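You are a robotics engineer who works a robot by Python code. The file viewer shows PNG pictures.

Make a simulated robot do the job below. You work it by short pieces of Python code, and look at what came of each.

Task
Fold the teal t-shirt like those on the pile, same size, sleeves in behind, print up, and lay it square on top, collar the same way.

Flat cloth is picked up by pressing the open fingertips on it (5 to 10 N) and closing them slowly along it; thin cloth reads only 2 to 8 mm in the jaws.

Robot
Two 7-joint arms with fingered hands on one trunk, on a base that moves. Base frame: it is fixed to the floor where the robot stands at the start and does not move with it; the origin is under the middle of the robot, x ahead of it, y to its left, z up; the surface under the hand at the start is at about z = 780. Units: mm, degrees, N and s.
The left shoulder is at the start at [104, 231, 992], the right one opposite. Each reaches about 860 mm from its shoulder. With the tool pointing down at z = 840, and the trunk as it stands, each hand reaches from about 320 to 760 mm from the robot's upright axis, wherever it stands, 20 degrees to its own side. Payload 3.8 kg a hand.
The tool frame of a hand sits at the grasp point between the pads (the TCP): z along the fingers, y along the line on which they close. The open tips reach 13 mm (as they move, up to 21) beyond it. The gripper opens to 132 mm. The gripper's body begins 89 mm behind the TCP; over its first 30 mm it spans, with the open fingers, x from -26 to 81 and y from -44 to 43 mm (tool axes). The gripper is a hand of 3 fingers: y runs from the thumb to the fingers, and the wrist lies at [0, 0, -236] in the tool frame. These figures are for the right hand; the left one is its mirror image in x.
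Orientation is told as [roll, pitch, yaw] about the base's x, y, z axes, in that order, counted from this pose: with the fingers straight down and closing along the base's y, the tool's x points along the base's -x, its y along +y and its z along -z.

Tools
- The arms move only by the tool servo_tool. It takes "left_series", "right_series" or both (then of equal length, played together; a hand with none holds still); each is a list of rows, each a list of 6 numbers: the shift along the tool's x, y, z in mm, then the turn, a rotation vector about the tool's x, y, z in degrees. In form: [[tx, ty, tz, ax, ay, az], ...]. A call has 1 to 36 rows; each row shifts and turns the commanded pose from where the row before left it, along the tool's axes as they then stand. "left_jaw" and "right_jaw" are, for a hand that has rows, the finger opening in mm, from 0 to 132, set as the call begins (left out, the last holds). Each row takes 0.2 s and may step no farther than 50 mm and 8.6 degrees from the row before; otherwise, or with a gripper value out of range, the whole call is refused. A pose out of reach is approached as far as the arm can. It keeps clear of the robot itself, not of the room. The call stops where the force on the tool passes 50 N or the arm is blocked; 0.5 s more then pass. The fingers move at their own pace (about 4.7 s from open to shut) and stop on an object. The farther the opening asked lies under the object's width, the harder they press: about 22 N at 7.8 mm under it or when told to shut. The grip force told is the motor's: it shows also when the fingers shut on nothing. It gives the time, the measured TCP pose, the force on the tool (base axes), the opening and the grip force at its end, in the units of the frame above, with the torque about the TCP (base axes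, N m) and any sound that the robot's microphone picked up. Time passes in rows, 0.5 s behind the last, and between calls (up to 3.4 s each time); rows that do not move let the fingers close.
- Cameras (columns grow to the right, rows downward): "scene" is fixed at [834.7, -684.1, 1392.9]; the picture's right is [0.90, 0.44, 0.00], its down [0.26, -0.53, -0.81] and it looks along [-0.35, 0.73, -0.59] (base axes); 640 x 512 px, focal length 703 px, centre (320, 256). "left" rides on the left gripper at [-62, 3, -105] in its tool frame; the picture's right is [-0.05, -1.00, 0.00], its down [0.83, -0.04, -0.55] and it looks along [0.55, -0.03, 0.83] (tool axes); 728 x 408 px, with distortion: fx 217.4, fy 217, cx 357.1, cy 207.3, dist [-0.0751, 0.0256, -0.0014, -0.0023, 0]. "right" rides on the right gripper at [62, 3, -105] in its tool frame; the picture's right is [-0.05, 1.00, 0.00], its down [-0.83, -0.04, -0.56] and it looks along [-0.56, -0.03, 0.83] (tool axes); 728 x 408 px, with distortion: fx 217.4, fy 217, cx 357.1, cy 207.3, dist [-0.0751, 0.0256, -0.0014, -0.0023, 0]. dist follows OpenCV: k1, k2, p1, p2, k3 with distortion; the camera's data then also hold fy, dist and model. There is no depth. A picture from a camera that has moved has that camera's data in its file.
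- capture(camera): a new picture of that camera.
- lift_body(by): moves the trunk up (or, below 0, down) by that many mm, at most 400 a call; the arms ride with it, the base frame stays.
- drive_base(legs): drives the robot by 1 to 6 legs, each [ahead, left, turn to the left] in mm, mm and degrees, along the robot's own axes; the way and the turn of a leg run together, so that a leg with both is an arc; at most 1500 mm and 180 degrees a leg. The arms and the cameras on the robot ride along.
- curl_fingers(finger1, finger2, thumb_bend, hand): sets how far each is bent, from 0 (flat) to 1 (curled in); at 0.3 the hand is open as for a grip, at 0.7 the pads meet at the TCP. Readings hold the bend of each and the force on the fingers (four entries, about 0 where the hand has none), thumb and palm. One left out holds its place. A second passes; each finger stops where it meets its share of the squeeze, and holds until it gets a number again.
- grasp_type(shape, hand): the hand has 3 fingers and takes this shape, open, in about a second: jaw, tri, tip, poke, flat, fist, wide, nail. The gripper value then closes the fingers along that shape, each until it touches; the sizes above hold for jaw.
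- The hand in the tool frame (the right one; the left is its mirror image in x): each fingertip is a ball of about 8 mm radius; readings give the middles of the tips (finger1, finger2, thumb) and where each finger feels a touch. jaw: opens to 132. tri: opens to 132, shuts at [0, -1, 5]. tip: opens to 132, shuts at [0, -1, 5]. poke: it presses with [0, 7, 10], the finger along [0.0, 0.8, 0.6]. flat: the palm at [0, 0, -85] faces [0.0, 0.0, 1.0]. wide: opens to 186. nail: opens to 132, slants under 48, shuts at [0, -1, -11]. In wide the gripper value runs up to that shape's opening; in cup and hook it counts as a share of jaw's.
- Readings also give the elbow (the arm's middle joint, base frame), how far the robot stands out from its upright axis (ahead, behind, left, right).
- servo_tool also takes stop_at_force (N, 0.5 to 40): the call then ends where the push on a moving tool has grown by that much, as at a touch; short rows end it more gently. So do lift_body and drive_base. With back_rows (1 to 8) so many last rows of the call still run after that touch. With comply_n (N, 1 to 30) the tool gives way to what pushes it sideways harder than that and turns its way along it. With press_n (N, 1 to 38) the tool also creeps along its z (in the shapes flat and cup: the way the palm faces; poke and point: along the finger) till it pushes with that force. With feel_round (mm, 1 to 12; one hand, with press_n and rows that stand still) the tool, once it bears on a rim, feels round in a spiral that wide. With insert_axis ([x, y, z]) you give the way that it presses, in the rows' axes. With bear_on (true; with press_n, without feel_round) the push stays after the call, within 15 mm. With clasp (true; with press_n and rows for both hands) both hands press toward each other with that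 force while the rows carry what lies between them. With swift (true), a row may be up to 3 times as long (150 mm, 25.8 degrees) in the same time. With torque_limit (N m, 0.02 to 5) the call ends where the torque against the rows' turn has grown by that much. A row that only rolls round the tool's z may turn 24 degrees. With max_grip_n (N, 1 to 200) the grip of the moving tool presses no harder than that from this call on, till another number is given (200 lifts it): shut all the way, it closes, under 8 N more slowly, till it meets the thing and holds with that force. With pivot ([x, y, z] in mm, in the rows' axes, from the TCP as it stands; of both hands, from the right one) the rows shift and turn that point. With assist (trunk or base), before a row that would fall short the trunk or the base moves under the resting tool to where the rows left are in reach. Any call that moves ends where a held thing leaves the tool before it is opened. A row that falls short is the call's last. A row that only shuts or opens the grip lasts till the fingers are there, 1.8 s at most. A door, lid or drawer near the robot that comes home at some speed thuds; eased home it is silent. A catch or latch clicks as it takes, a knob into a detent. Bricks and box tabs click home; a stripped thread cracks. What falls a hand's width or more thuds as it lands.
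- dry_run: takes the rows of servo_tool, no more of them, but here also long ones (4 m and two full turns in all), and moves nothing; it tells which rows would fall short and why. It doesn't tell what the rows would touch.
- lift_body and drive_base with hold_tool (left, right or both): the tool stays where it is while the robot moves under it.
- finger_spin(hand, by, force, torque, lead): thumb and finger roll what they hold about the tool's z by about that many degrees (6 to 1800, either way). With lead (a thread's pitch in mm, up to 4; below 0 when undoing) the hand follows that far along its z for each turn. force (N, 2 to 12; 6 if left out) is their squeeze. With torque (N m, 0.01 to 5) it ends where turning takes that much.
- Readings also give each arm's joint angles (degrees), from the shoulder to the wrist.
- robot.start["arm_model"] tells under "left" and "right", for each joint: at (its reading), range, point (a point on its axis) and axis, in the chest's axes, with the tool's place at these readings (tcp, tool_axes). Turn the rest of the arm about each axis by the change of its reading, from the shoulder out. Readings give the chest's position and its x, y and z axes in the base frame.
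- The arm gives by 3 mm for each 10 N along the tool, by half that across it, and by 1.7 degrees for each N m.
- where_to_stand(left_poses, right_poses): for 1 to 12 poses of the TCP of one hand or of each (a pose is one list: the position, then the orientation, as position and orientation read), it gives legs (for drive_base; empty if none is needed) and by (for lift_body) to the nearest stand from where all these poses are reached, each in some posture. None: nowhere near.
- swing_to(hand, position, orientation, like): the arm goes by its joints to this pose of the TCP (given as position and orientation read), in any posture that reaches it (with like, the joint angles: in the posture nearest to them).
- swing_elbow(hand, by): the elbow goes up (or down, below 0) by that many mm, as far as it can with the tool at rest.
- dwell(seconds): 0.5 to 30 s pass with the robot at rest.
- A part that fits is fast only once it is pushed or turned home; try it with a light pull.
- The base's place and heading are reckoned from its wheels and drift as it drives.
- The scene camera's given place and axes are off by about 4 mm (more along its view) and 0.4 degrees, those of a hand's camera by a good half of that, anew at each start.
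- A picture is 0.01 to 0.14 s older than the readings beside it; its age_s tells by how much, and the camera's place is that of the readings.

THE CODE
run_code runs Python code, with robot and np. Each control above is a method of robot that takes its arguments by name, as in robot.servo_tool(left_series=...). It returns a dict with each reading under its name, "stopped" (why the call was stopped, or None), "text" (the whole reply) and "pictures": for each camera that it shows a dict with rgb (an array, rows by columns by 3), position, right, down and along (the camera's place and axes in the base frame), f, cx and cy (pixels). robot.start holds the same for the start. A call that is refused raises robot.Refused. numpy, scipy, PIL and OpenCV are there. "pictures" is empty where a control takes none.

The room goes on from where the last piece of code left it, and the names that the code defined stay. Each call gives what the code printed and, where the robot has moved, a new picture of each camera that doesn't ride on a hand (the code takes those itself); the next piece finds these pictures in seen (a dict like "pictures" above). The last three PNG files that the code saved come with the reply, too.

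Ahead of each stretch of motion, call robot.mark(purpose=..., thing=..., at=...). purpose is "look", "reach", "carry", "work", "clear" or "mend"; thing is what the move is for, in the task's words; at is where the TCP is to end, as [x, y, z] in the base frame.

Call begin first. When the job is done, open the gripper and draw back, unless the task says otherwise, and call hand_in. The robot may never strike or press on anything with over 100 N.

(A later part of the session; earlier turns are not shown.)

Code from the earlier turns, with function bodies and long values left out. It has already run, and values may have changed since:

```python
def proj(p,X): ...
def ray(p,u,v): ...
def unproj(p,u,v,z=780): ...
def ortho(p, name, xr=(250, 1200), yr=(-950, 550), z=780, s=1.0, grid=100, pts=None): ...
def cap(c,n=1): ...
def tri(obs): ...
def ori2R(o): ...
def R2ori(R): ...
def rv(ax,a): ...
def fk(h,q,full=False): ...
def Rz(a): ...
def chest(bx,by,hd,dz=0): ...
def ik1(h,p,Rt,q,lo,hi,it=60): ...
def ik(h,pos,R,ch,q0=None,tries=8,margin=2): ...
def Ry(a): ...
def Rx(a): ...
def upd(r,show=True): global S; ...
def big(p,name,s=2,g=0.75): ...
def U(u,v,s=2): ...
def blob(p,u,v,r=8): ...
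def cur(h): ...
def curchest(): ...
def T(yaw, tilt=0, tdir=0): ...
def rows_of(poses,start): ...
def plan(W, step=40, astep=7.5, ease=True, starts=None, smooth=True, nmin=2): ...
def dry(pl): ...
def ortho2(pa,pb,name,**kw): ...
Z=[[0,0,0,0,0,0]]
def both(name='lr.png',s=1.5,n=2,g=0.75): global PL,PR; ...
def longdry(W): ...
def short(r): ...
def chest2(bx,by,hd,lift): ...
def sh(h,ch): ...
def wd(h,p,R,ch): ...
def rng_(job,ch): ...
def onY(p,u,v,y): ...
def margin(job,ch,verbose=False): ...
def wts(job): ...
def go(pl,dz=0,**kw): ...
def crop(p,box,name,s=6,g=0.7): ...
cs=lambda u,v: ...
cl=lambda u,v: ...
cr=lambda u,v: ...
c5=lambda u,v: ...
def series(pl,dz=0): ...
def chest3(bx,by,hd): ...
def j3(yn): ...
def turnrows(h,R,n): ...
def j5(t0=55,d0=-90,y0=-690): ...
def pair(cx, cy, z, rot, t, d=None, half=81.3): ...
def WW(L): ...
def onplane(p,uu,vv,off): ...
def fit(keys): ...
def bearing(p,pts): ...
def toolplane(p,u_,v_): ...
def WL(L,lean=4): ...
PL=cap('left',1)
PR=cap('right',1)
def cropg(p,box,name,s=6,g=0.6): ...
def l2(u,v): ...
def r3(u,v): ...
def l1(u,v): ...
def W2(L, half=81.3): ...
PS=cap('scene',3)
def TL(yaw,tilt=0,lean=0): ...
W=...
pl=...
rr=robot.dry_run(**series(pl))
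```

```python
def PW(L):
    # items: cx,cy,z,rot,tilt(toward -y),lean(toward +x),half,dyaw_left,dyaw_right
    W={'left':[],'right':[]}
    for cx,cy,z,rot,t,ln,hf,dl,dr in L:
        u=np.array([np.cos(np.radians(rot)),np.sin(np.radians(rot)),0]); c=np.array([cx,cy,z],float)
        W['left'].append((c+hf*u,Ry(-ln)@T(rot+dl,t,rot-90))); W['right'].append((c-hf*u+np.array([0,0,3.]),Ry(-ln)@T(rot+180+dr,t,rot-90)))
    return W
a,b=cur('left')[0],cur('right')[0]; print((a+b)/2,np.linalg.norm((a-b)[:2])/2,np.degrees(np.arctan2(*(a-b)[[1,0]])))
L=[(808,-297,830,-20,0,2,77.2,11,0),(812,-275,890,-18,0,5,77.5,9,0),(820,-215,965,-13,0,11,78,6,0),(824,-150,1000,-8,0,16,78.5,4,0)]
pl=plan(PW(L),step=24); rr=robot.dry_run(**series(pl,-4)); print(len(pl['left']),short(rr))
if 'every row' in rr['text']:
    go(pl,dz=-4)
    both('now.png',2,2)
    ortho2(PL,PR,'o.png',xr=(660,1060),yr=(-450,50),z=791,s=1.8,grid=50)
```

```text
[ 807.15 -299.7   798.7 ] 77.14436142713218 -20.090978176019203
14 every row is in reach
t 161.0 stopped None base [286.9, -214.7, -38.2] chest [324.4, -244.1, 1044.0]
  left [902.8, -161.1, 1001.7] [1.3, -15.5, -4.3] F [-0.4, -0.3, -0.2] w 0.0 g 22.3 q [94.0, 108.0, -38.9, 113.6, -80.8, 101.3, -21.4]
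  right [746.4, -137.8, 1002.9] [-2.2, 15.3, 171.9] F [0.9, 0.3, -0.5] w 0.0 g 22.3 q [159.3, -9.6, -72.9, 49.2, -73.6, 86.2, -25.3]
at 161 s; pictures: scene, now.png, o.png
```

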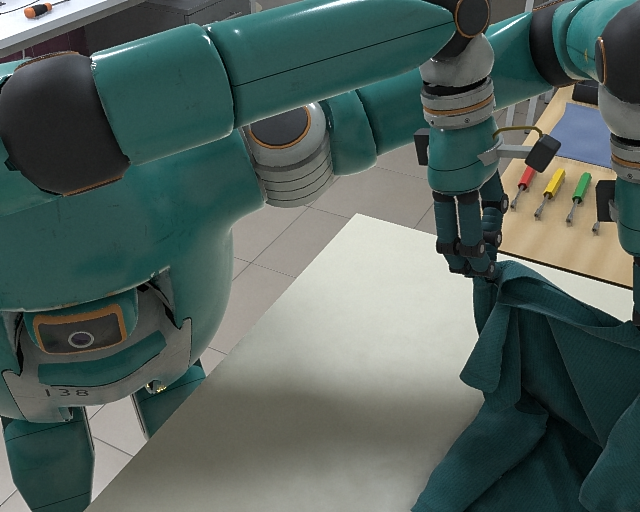

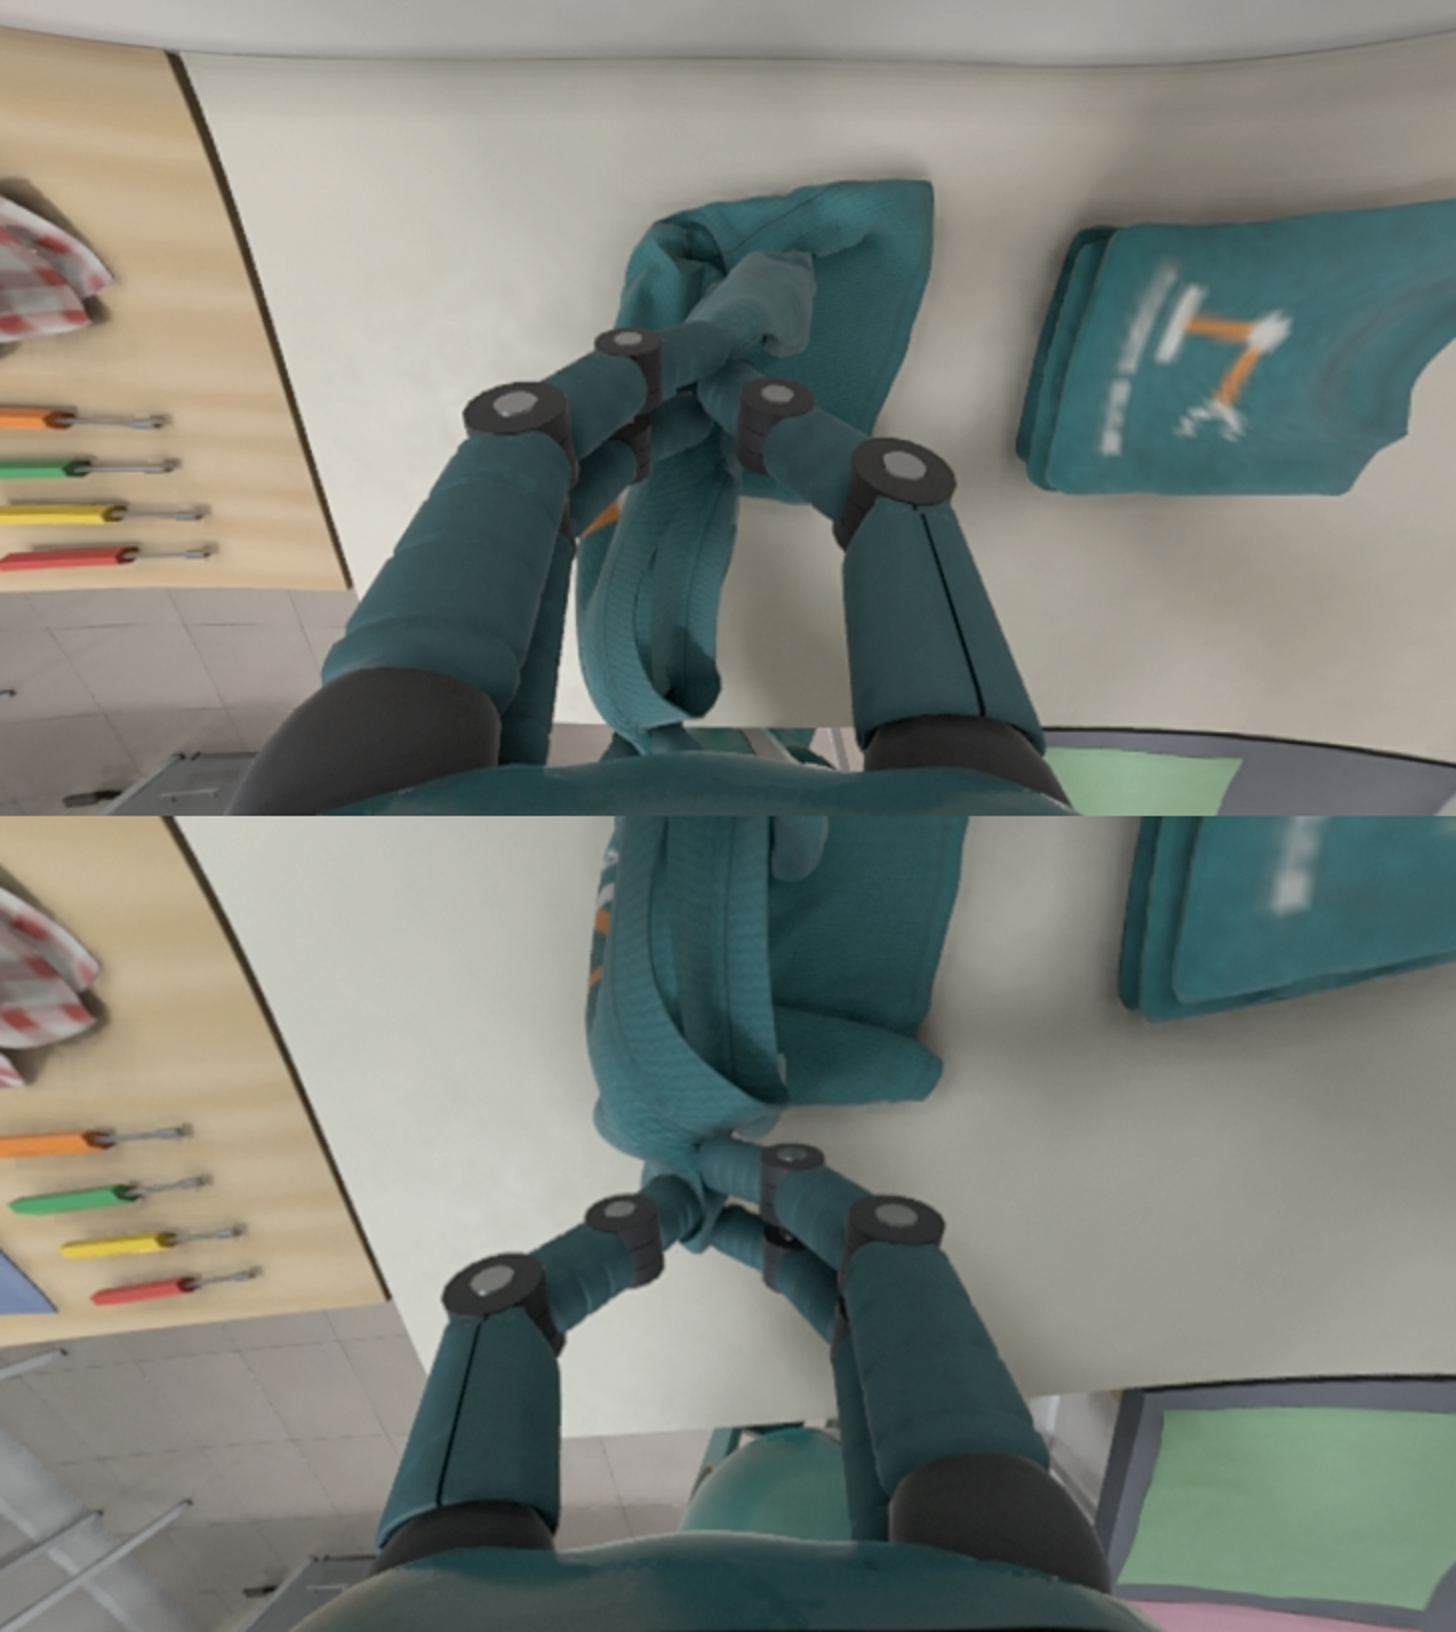

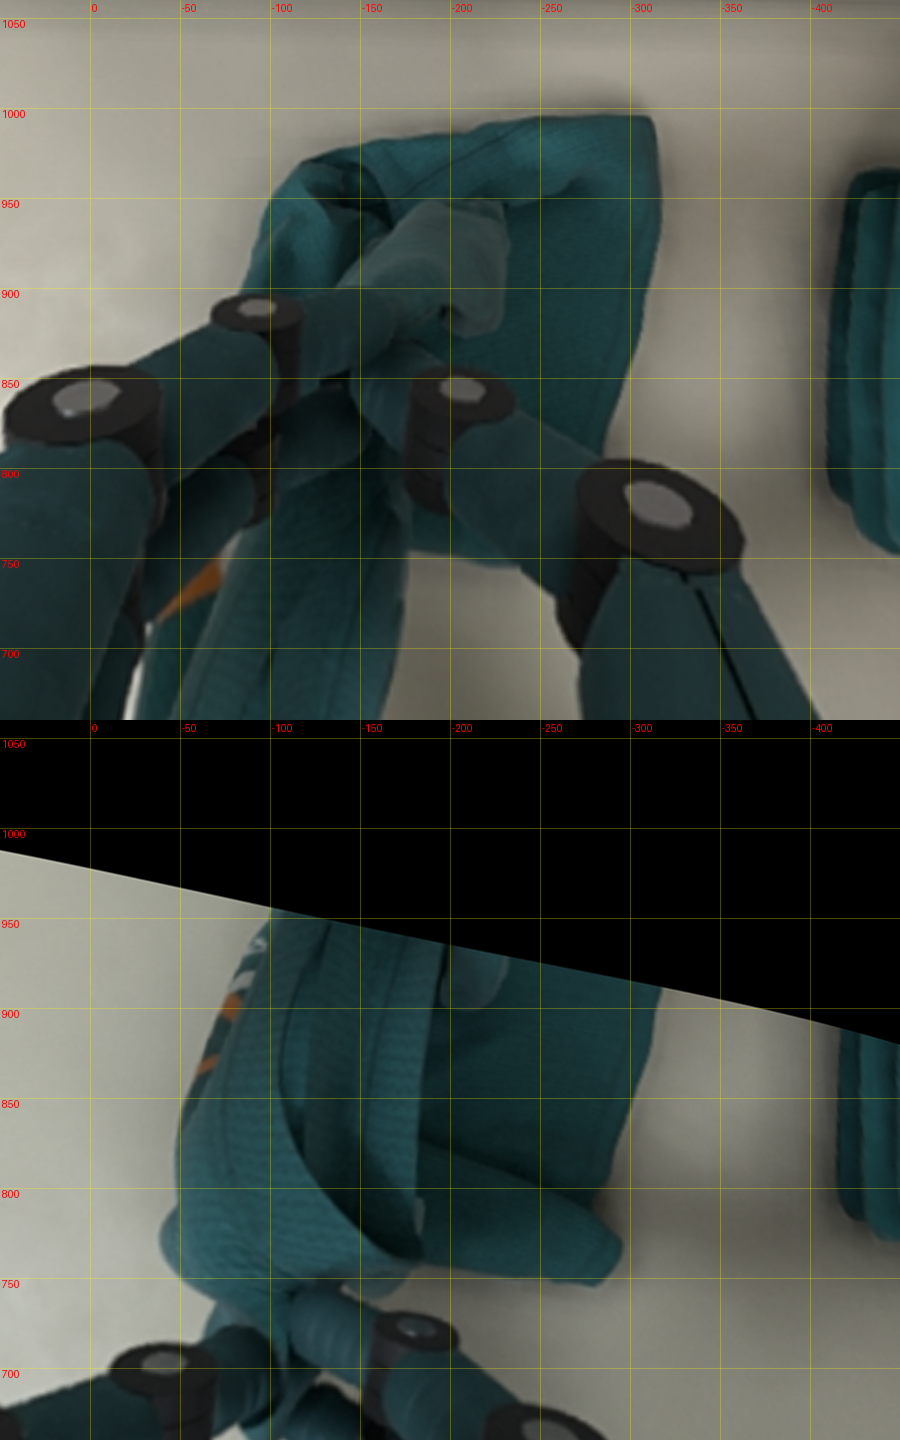

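```python
PS=cap('scene',3); cropg(PS,(380,230,640,512),'c1.png',4,0.55)
cropg(PL,(280,70,490,290),'c2.png',5)
```

```text
at 165 s; pictures: c1.png, c2.png
```

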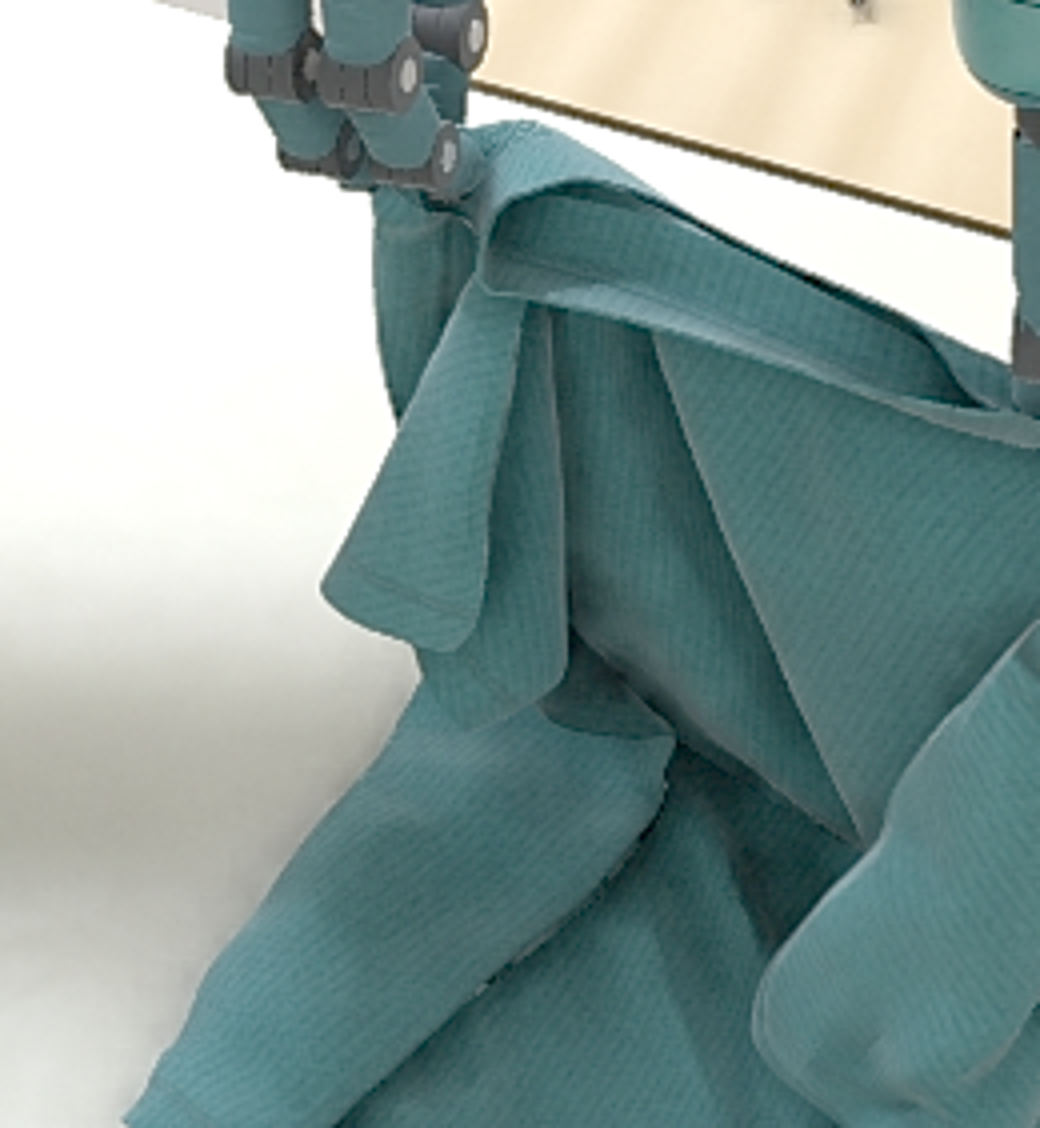

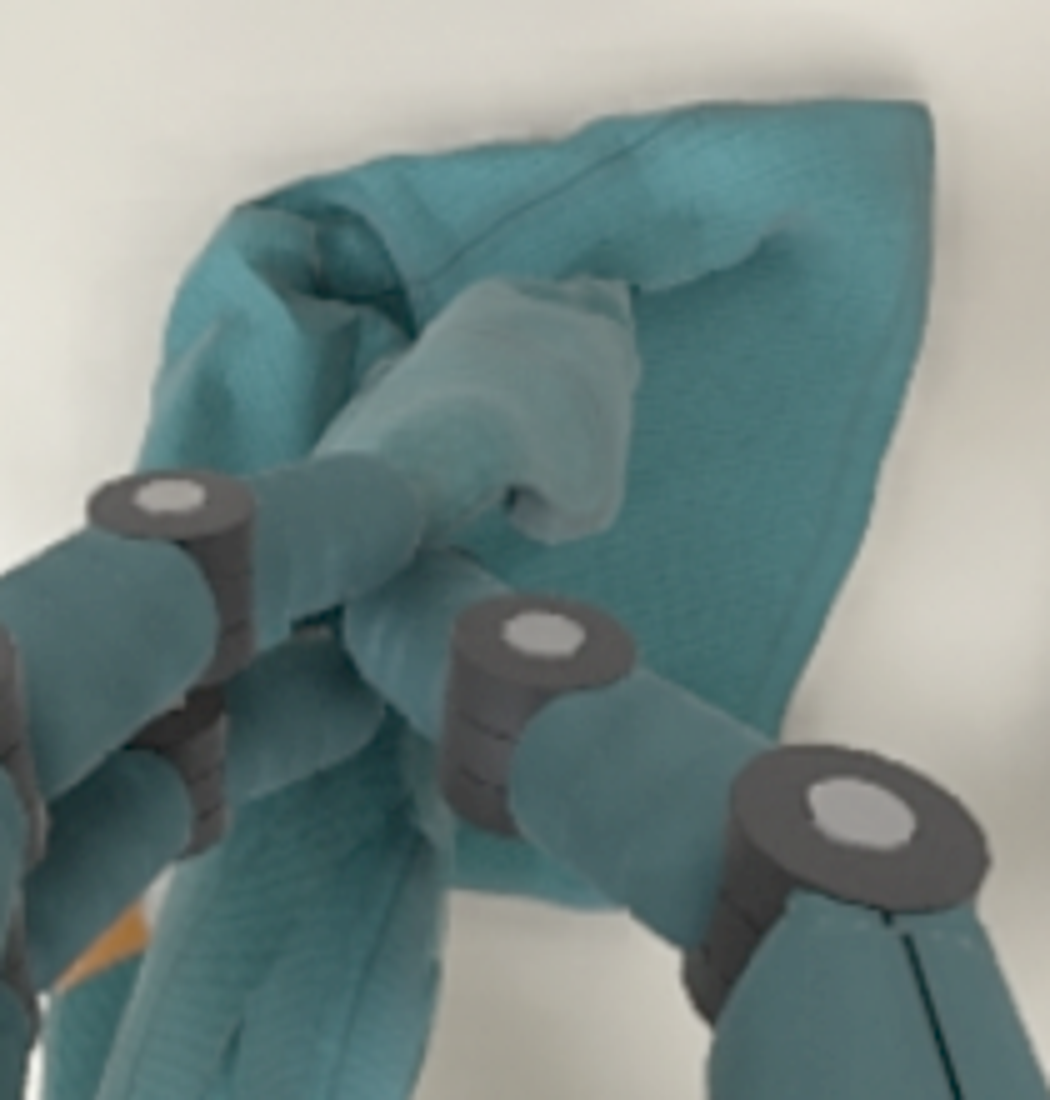

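View /workdir/runs/start0/left0.png

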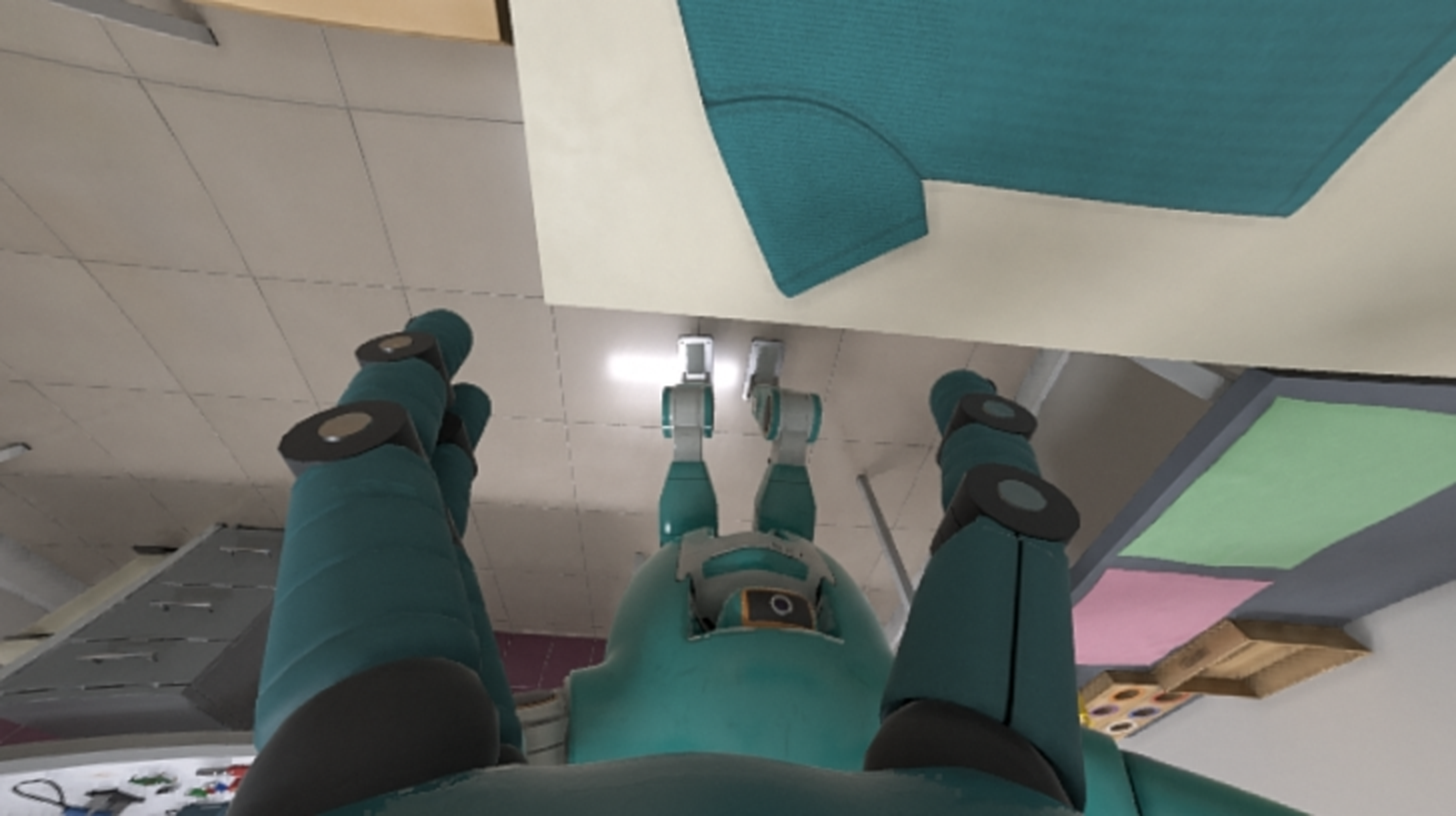

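View /workdir/runs/start0/right0.png

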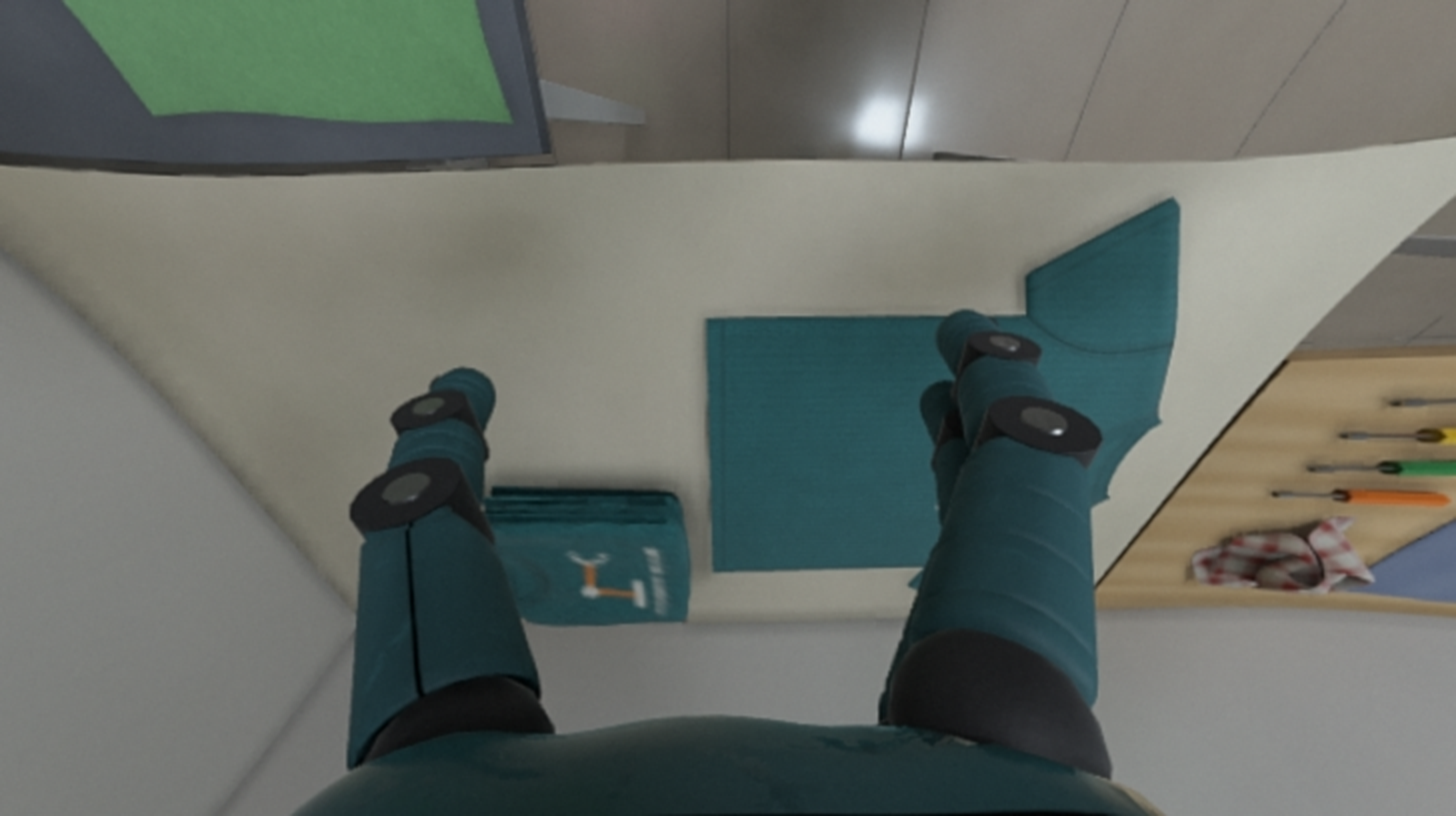

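```python
robot.mark(purpose='mend',thing='teal t-shirt',at=[880,160,806])
r=upd(robot.drive_base(legs=[[-43,76,39]],hold_tool='both'))
print(r['text'][:300])
for end in [(800,158,808,4,15,12),(800,158,808,4,25,14),(800,158,808,4,5,10)]:
    L=[(824,-70,1015,-4,2,15,78.5,3,0),(818,20,985,-1,6,14,78.5,1,0),(810,100,905,2,end[4]*.7,13,78.5,0,0),(803,145,835,4,end[4],end[5],78.5,0,0),(*end,78.5,0,0)]
    pl=plan(PW(L),step=24); print(len(pl['left']),short(robot.dry_run(**series(pl))))
```

```text
t 171.2 stopped None base [272.5, -126.6, 0.0] chest [318.3, -129.6, 1044.3]
  left [901.9, -170.4, 1001.5] [1.3, -15.6, -4.8] F [-0.3, 0.1, 0.2] w 0.0 g 22.1 q [129.1, 25.3, -57.3, 56.8, -105.6, 103.3, -37.6]
  right [746.4, -145.4, 1003.6] [-2.2, 15.6, 171.1] F [0.3, 0.5, -0.3] w 0.0 g 21.4 q [146.4, 50.9, -83.6, 105.6, -75.4, 87.8, 4.3]
time: 171.2
left_position: [901.9, -170.4, 1001.5]
left_orientation: [1.3, -15.6, -4.8]
left_ft_force: [-0.3, 0.1, 0.2]
left_moment: [0.02, 0.05, 0.0]
left_grip_width: 0.0
left_finger_force: 22.1
left_shape: jaw
left_bend: [0.71, 0.74, 0.7]
left_finger forces: [0.0, 0.1, 0.0, 0.0, 0.0, 0.0]
left_fin
20 right hand would fall short: row 17, 18, 19 (row 17: joint 2 at its end (1 is at the shoulder); short by 15.0 mm and 1.0 degrees; no clear posture rea
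20 right hand would fall short: row 15, 16, 17, 18, 19 (row 15: joint 2 at its end (1 is at the shoulder); short by 13.0 mm and 1.0 degrees; no clear pos
20 every row is in reach
at 171 s; pictures: scene
```

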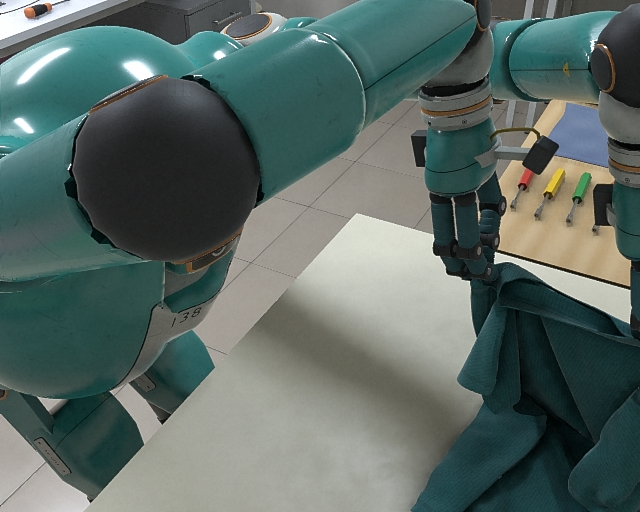

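```python
L=[(824,-70,1012,-4,2,15,78.5,3,0),(818,20,980,-1,4,14,78.5,1,0),(810,95,900,2,5,12,78.5,0,0),(804,138,832,4,5,10,78.5,0,0)]
pl=plan(PW(L),step=22); rr=robot.dry_run(**series(pl)); print(len(pl['left']),short(rr))
if 'every row' in rr['text']:
    go(pl)
    both('now.png',2,2)
    ortho2(PL,PR,'o.png',xr=(620,1060),yr=(-450,230),z=791,s=1.6,grid=50)
    PS=cap('scene',3); ortho(PS,'o2.png',xr=(620,960),yr=(-400,230),z=791,s=2,grid=50);
```

```text
20 every row is in reach
t 176.8 stopped None base [272.5, -126.6, 0.0] chest [318.7, -129.5, 1043.1]
  left [882.8, 143.5, 832.5] [-5.8, -10.1, 4.0] F [-0.4, -0.2, 0.3] w 0.0 g 22.3 q [96.0, 72.3, -56.3, 90.4, -94.1, 83.9, -46.0]
  right [726.3, 131.9, 835.0] [5.7, 10.3, -176.0] F [0.3, 0.4, 0.0] w 0.0 g 22.3 q [138.8, -11.6, -90.0, 38.3, -79.3, 85.7, -15.7]
at 177 s; pictures: scene, now.png, o.png, o2.png
```

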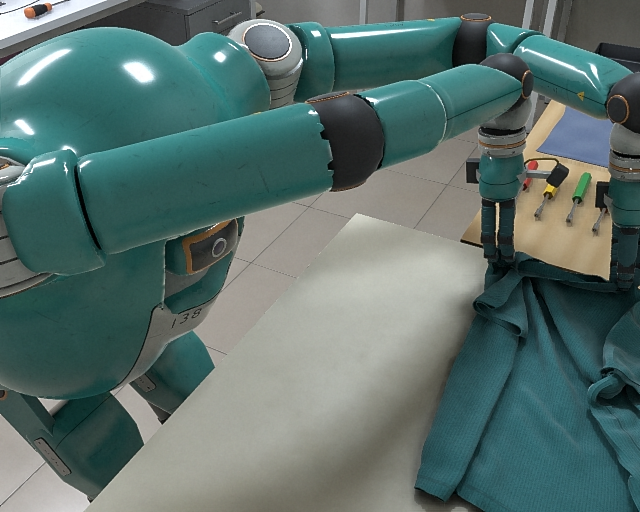

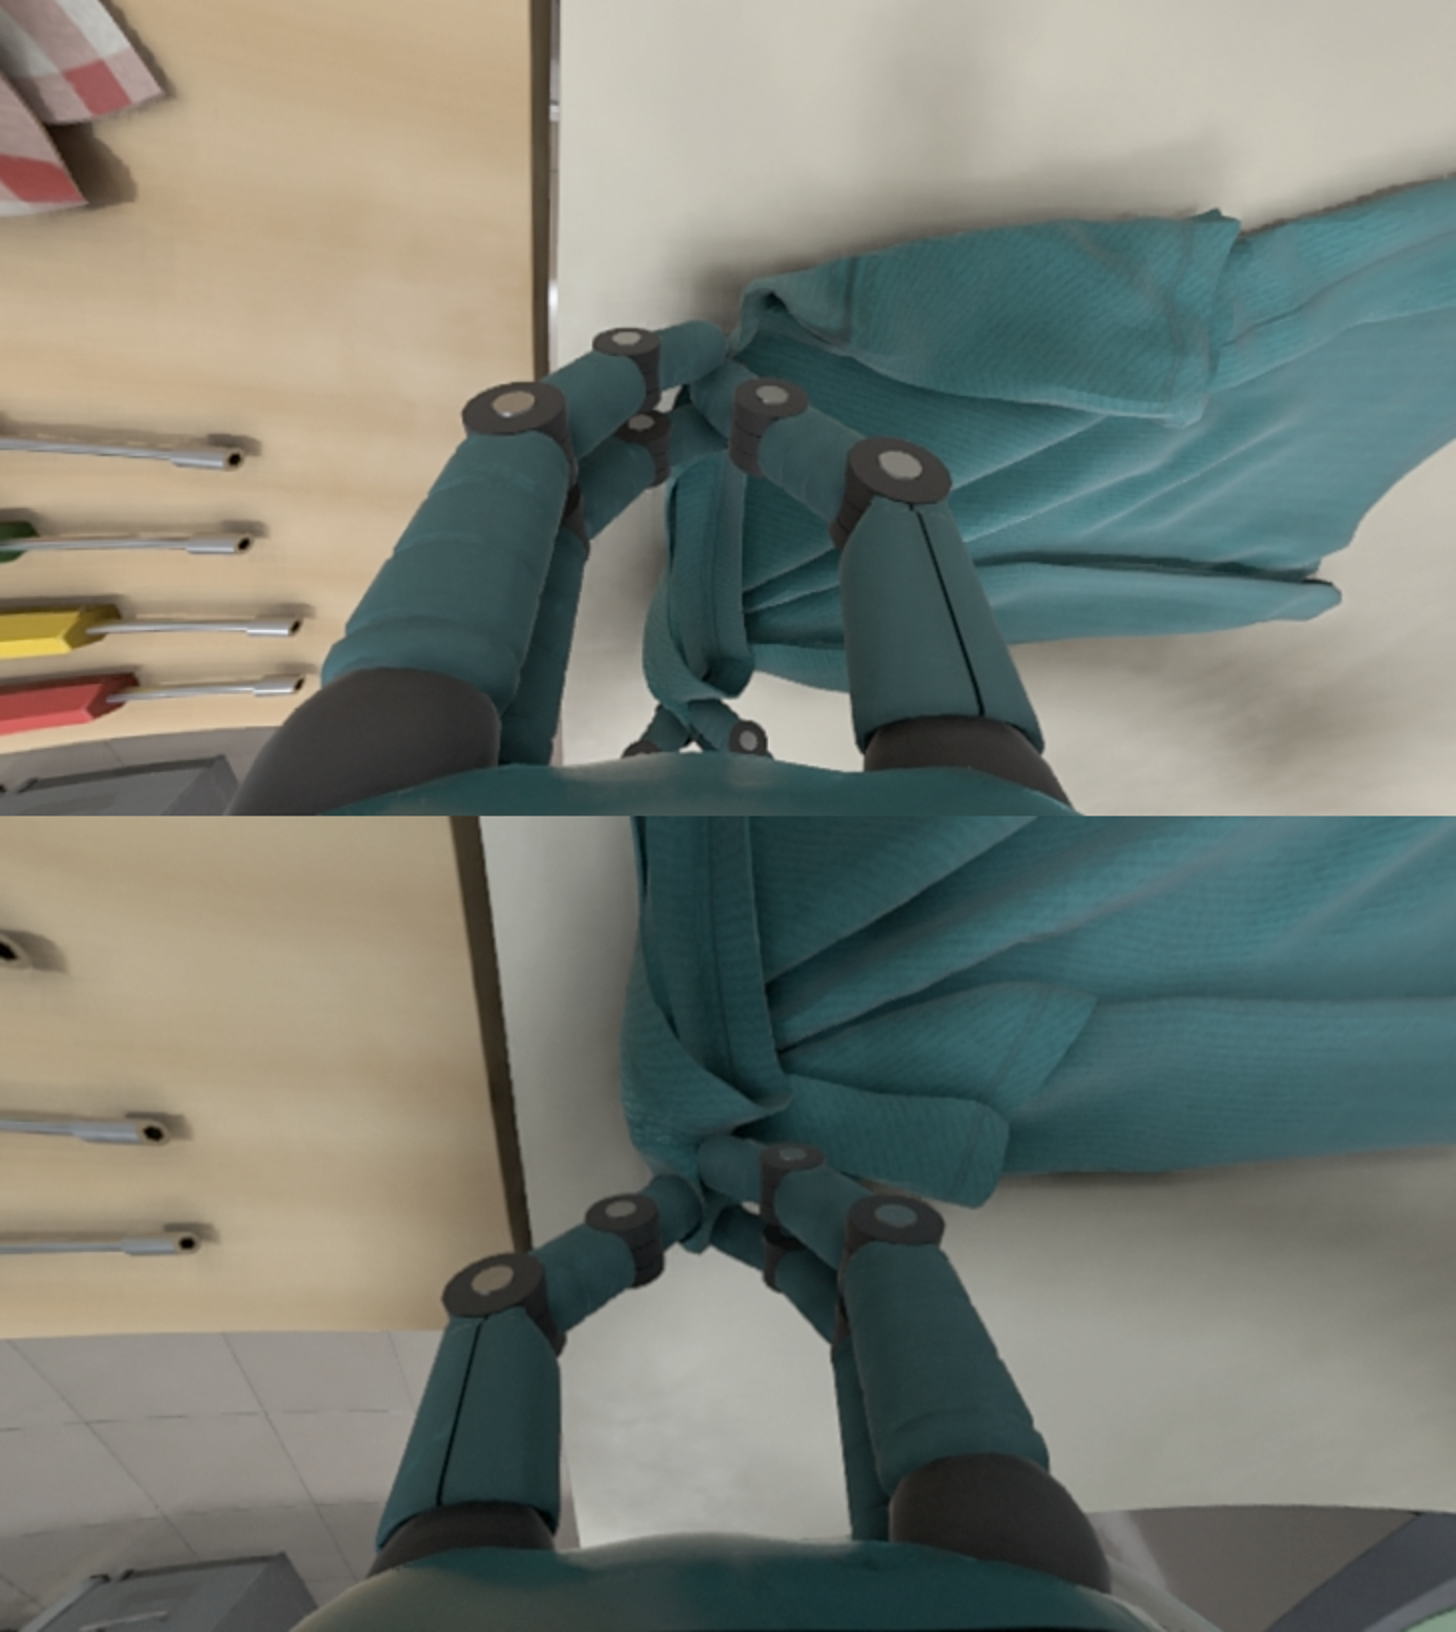

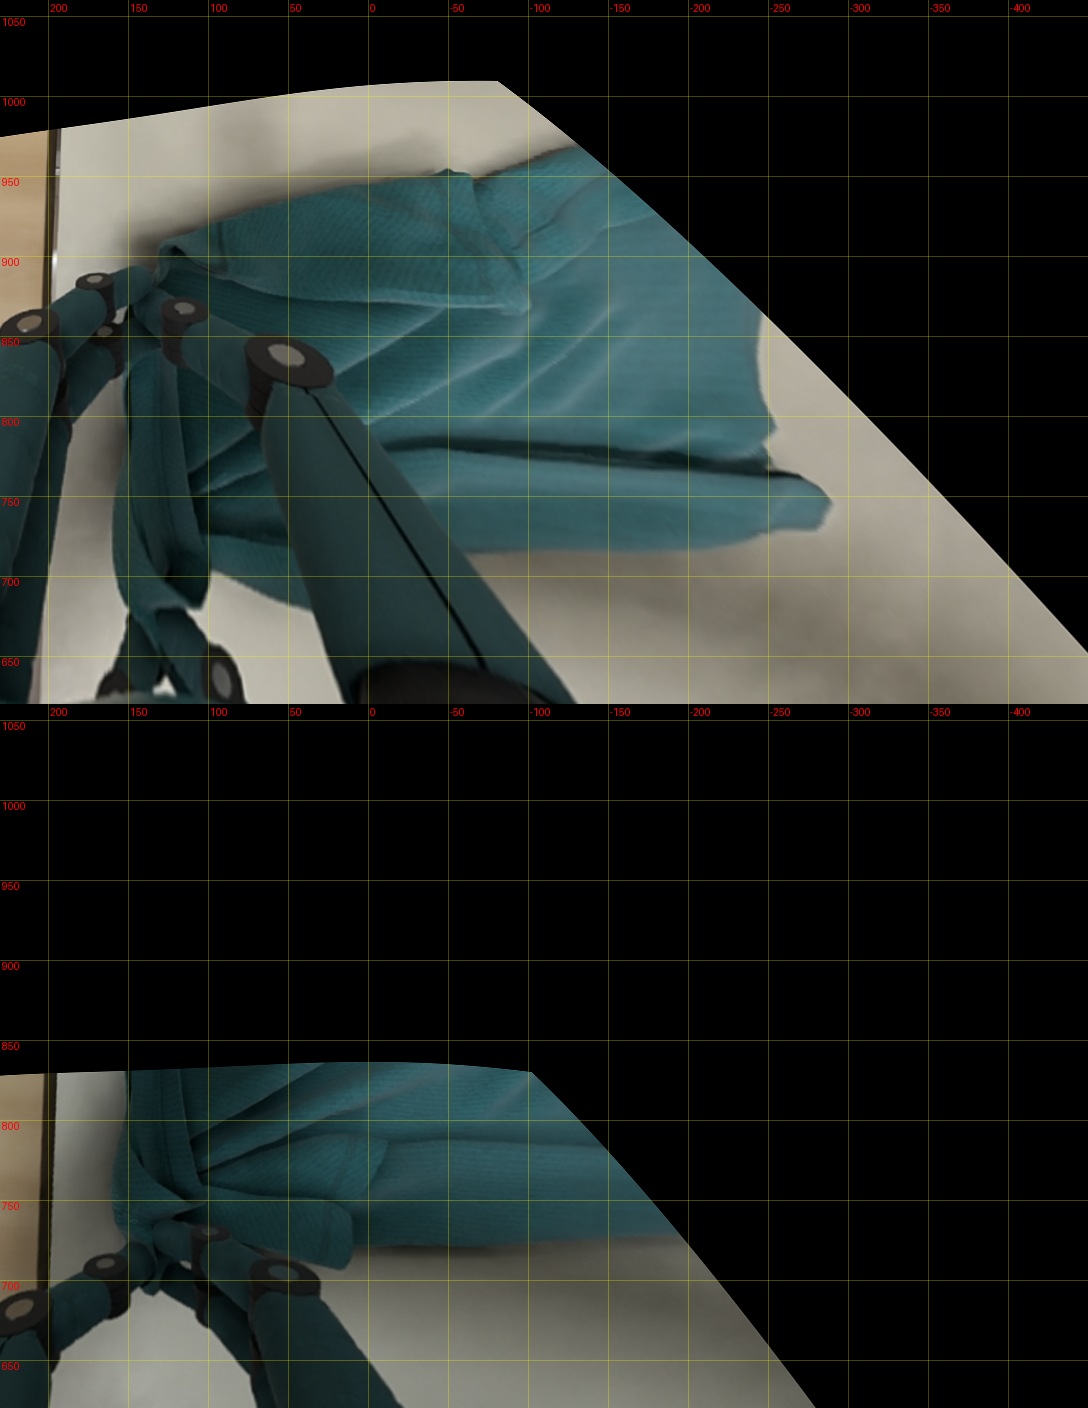

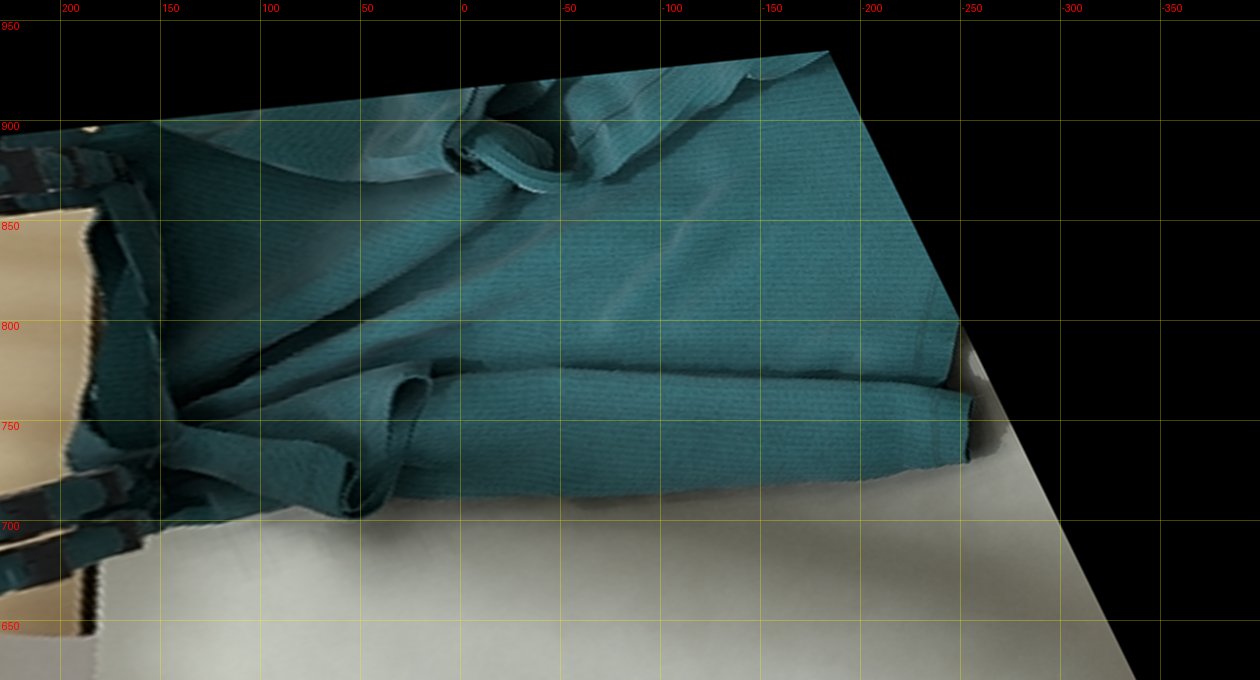

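```python
p1=plan(PW([(810,146,809,9,6,10,78.5,0,0)]),step=10,ease=False)
st={h:p1[h][-1] for h in p1}
p2=plan(PW([(808,168,810,9,-2,10,78.5,0,0),(805,196,811,8,-12,10,78.5,0,0),(804,205,828,8,-16,10,78.5,0,0),(815,150,900,6,-6,8,82,0,0)]),step=17,astep=6,starts=st)
pl={h:p1[h]+[p1[h][-1]]*0 for h in p1}; full={h:p1[h]+[p1[h][-1]]*4+p2[h] for h in p1}
rr=robot.dry_run(**series(full)); print(len(full['left']),short(rr))
if 'every row' in rr['text']:
    go(p1)
    robot.mark(purpose='mend',thing='teal t-shirt',at=[896,158,900])
    go({h:[p1[h][-1]]*4+p2[h] for h in p1},left_jaw=30,right_jaw=30)
    both('now.png',2,2)
    ortho2(PL,PR,'o.png',xr=(620,1060),yr=(-400,280),z=793,s=1.6,grid=50)
    PS=cap('scene',3); ortho(PS,'o2.png',xr=(620,960),yr=(-400,280),z=793,s=2,grid=50);
```

```text
19 every row is in reach
t 178.0 stopped None base [272.4, -126.6, 0.0] chest [318.6, -129.6, 1043.1]
  left [887.4, 158.6, 808.4] [-7.2, -9.8, 9.1] F [-0.3, -0.5, 0.8] w 0.0 g 22.8 q [92.8, 72.7, -56.3, 88.8, -94.7, 80.5, -43.9]
  right [731.6, 134.3, 812.2] [7.5, 9.5, -171.0] F [-0.1, 0.4, 1.1] w 0.0 g 22.3 q [136.4, -16.0, -91.3, 30.4, -80.2, 85.6, -24.4]
t 181.7 stopped None base [272.4, -126.6, 0.0] chest [318.6, -129.5, 1043.1]
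  left [896.6, 159.0, 900.4] [5.1, -7.8, 6.2] F [0.0, 0.1, 0.3] w 31.3 g 0.1 q [107.7, 66.6, -58.6, 81.2, -98.1, 100.5, -45.4]
  right [733.6, 141.4, 902.1] [-5.2, 8.1, -174.0] F [-0.3, 0.9, 0.0] w 28.5 g 0.0 q [141.4, -1.4, -82.8, 47.4, -76.4, 82.0, -17.9]
at 182 s; pictures: scene, now.png, o.png, o2.png
```

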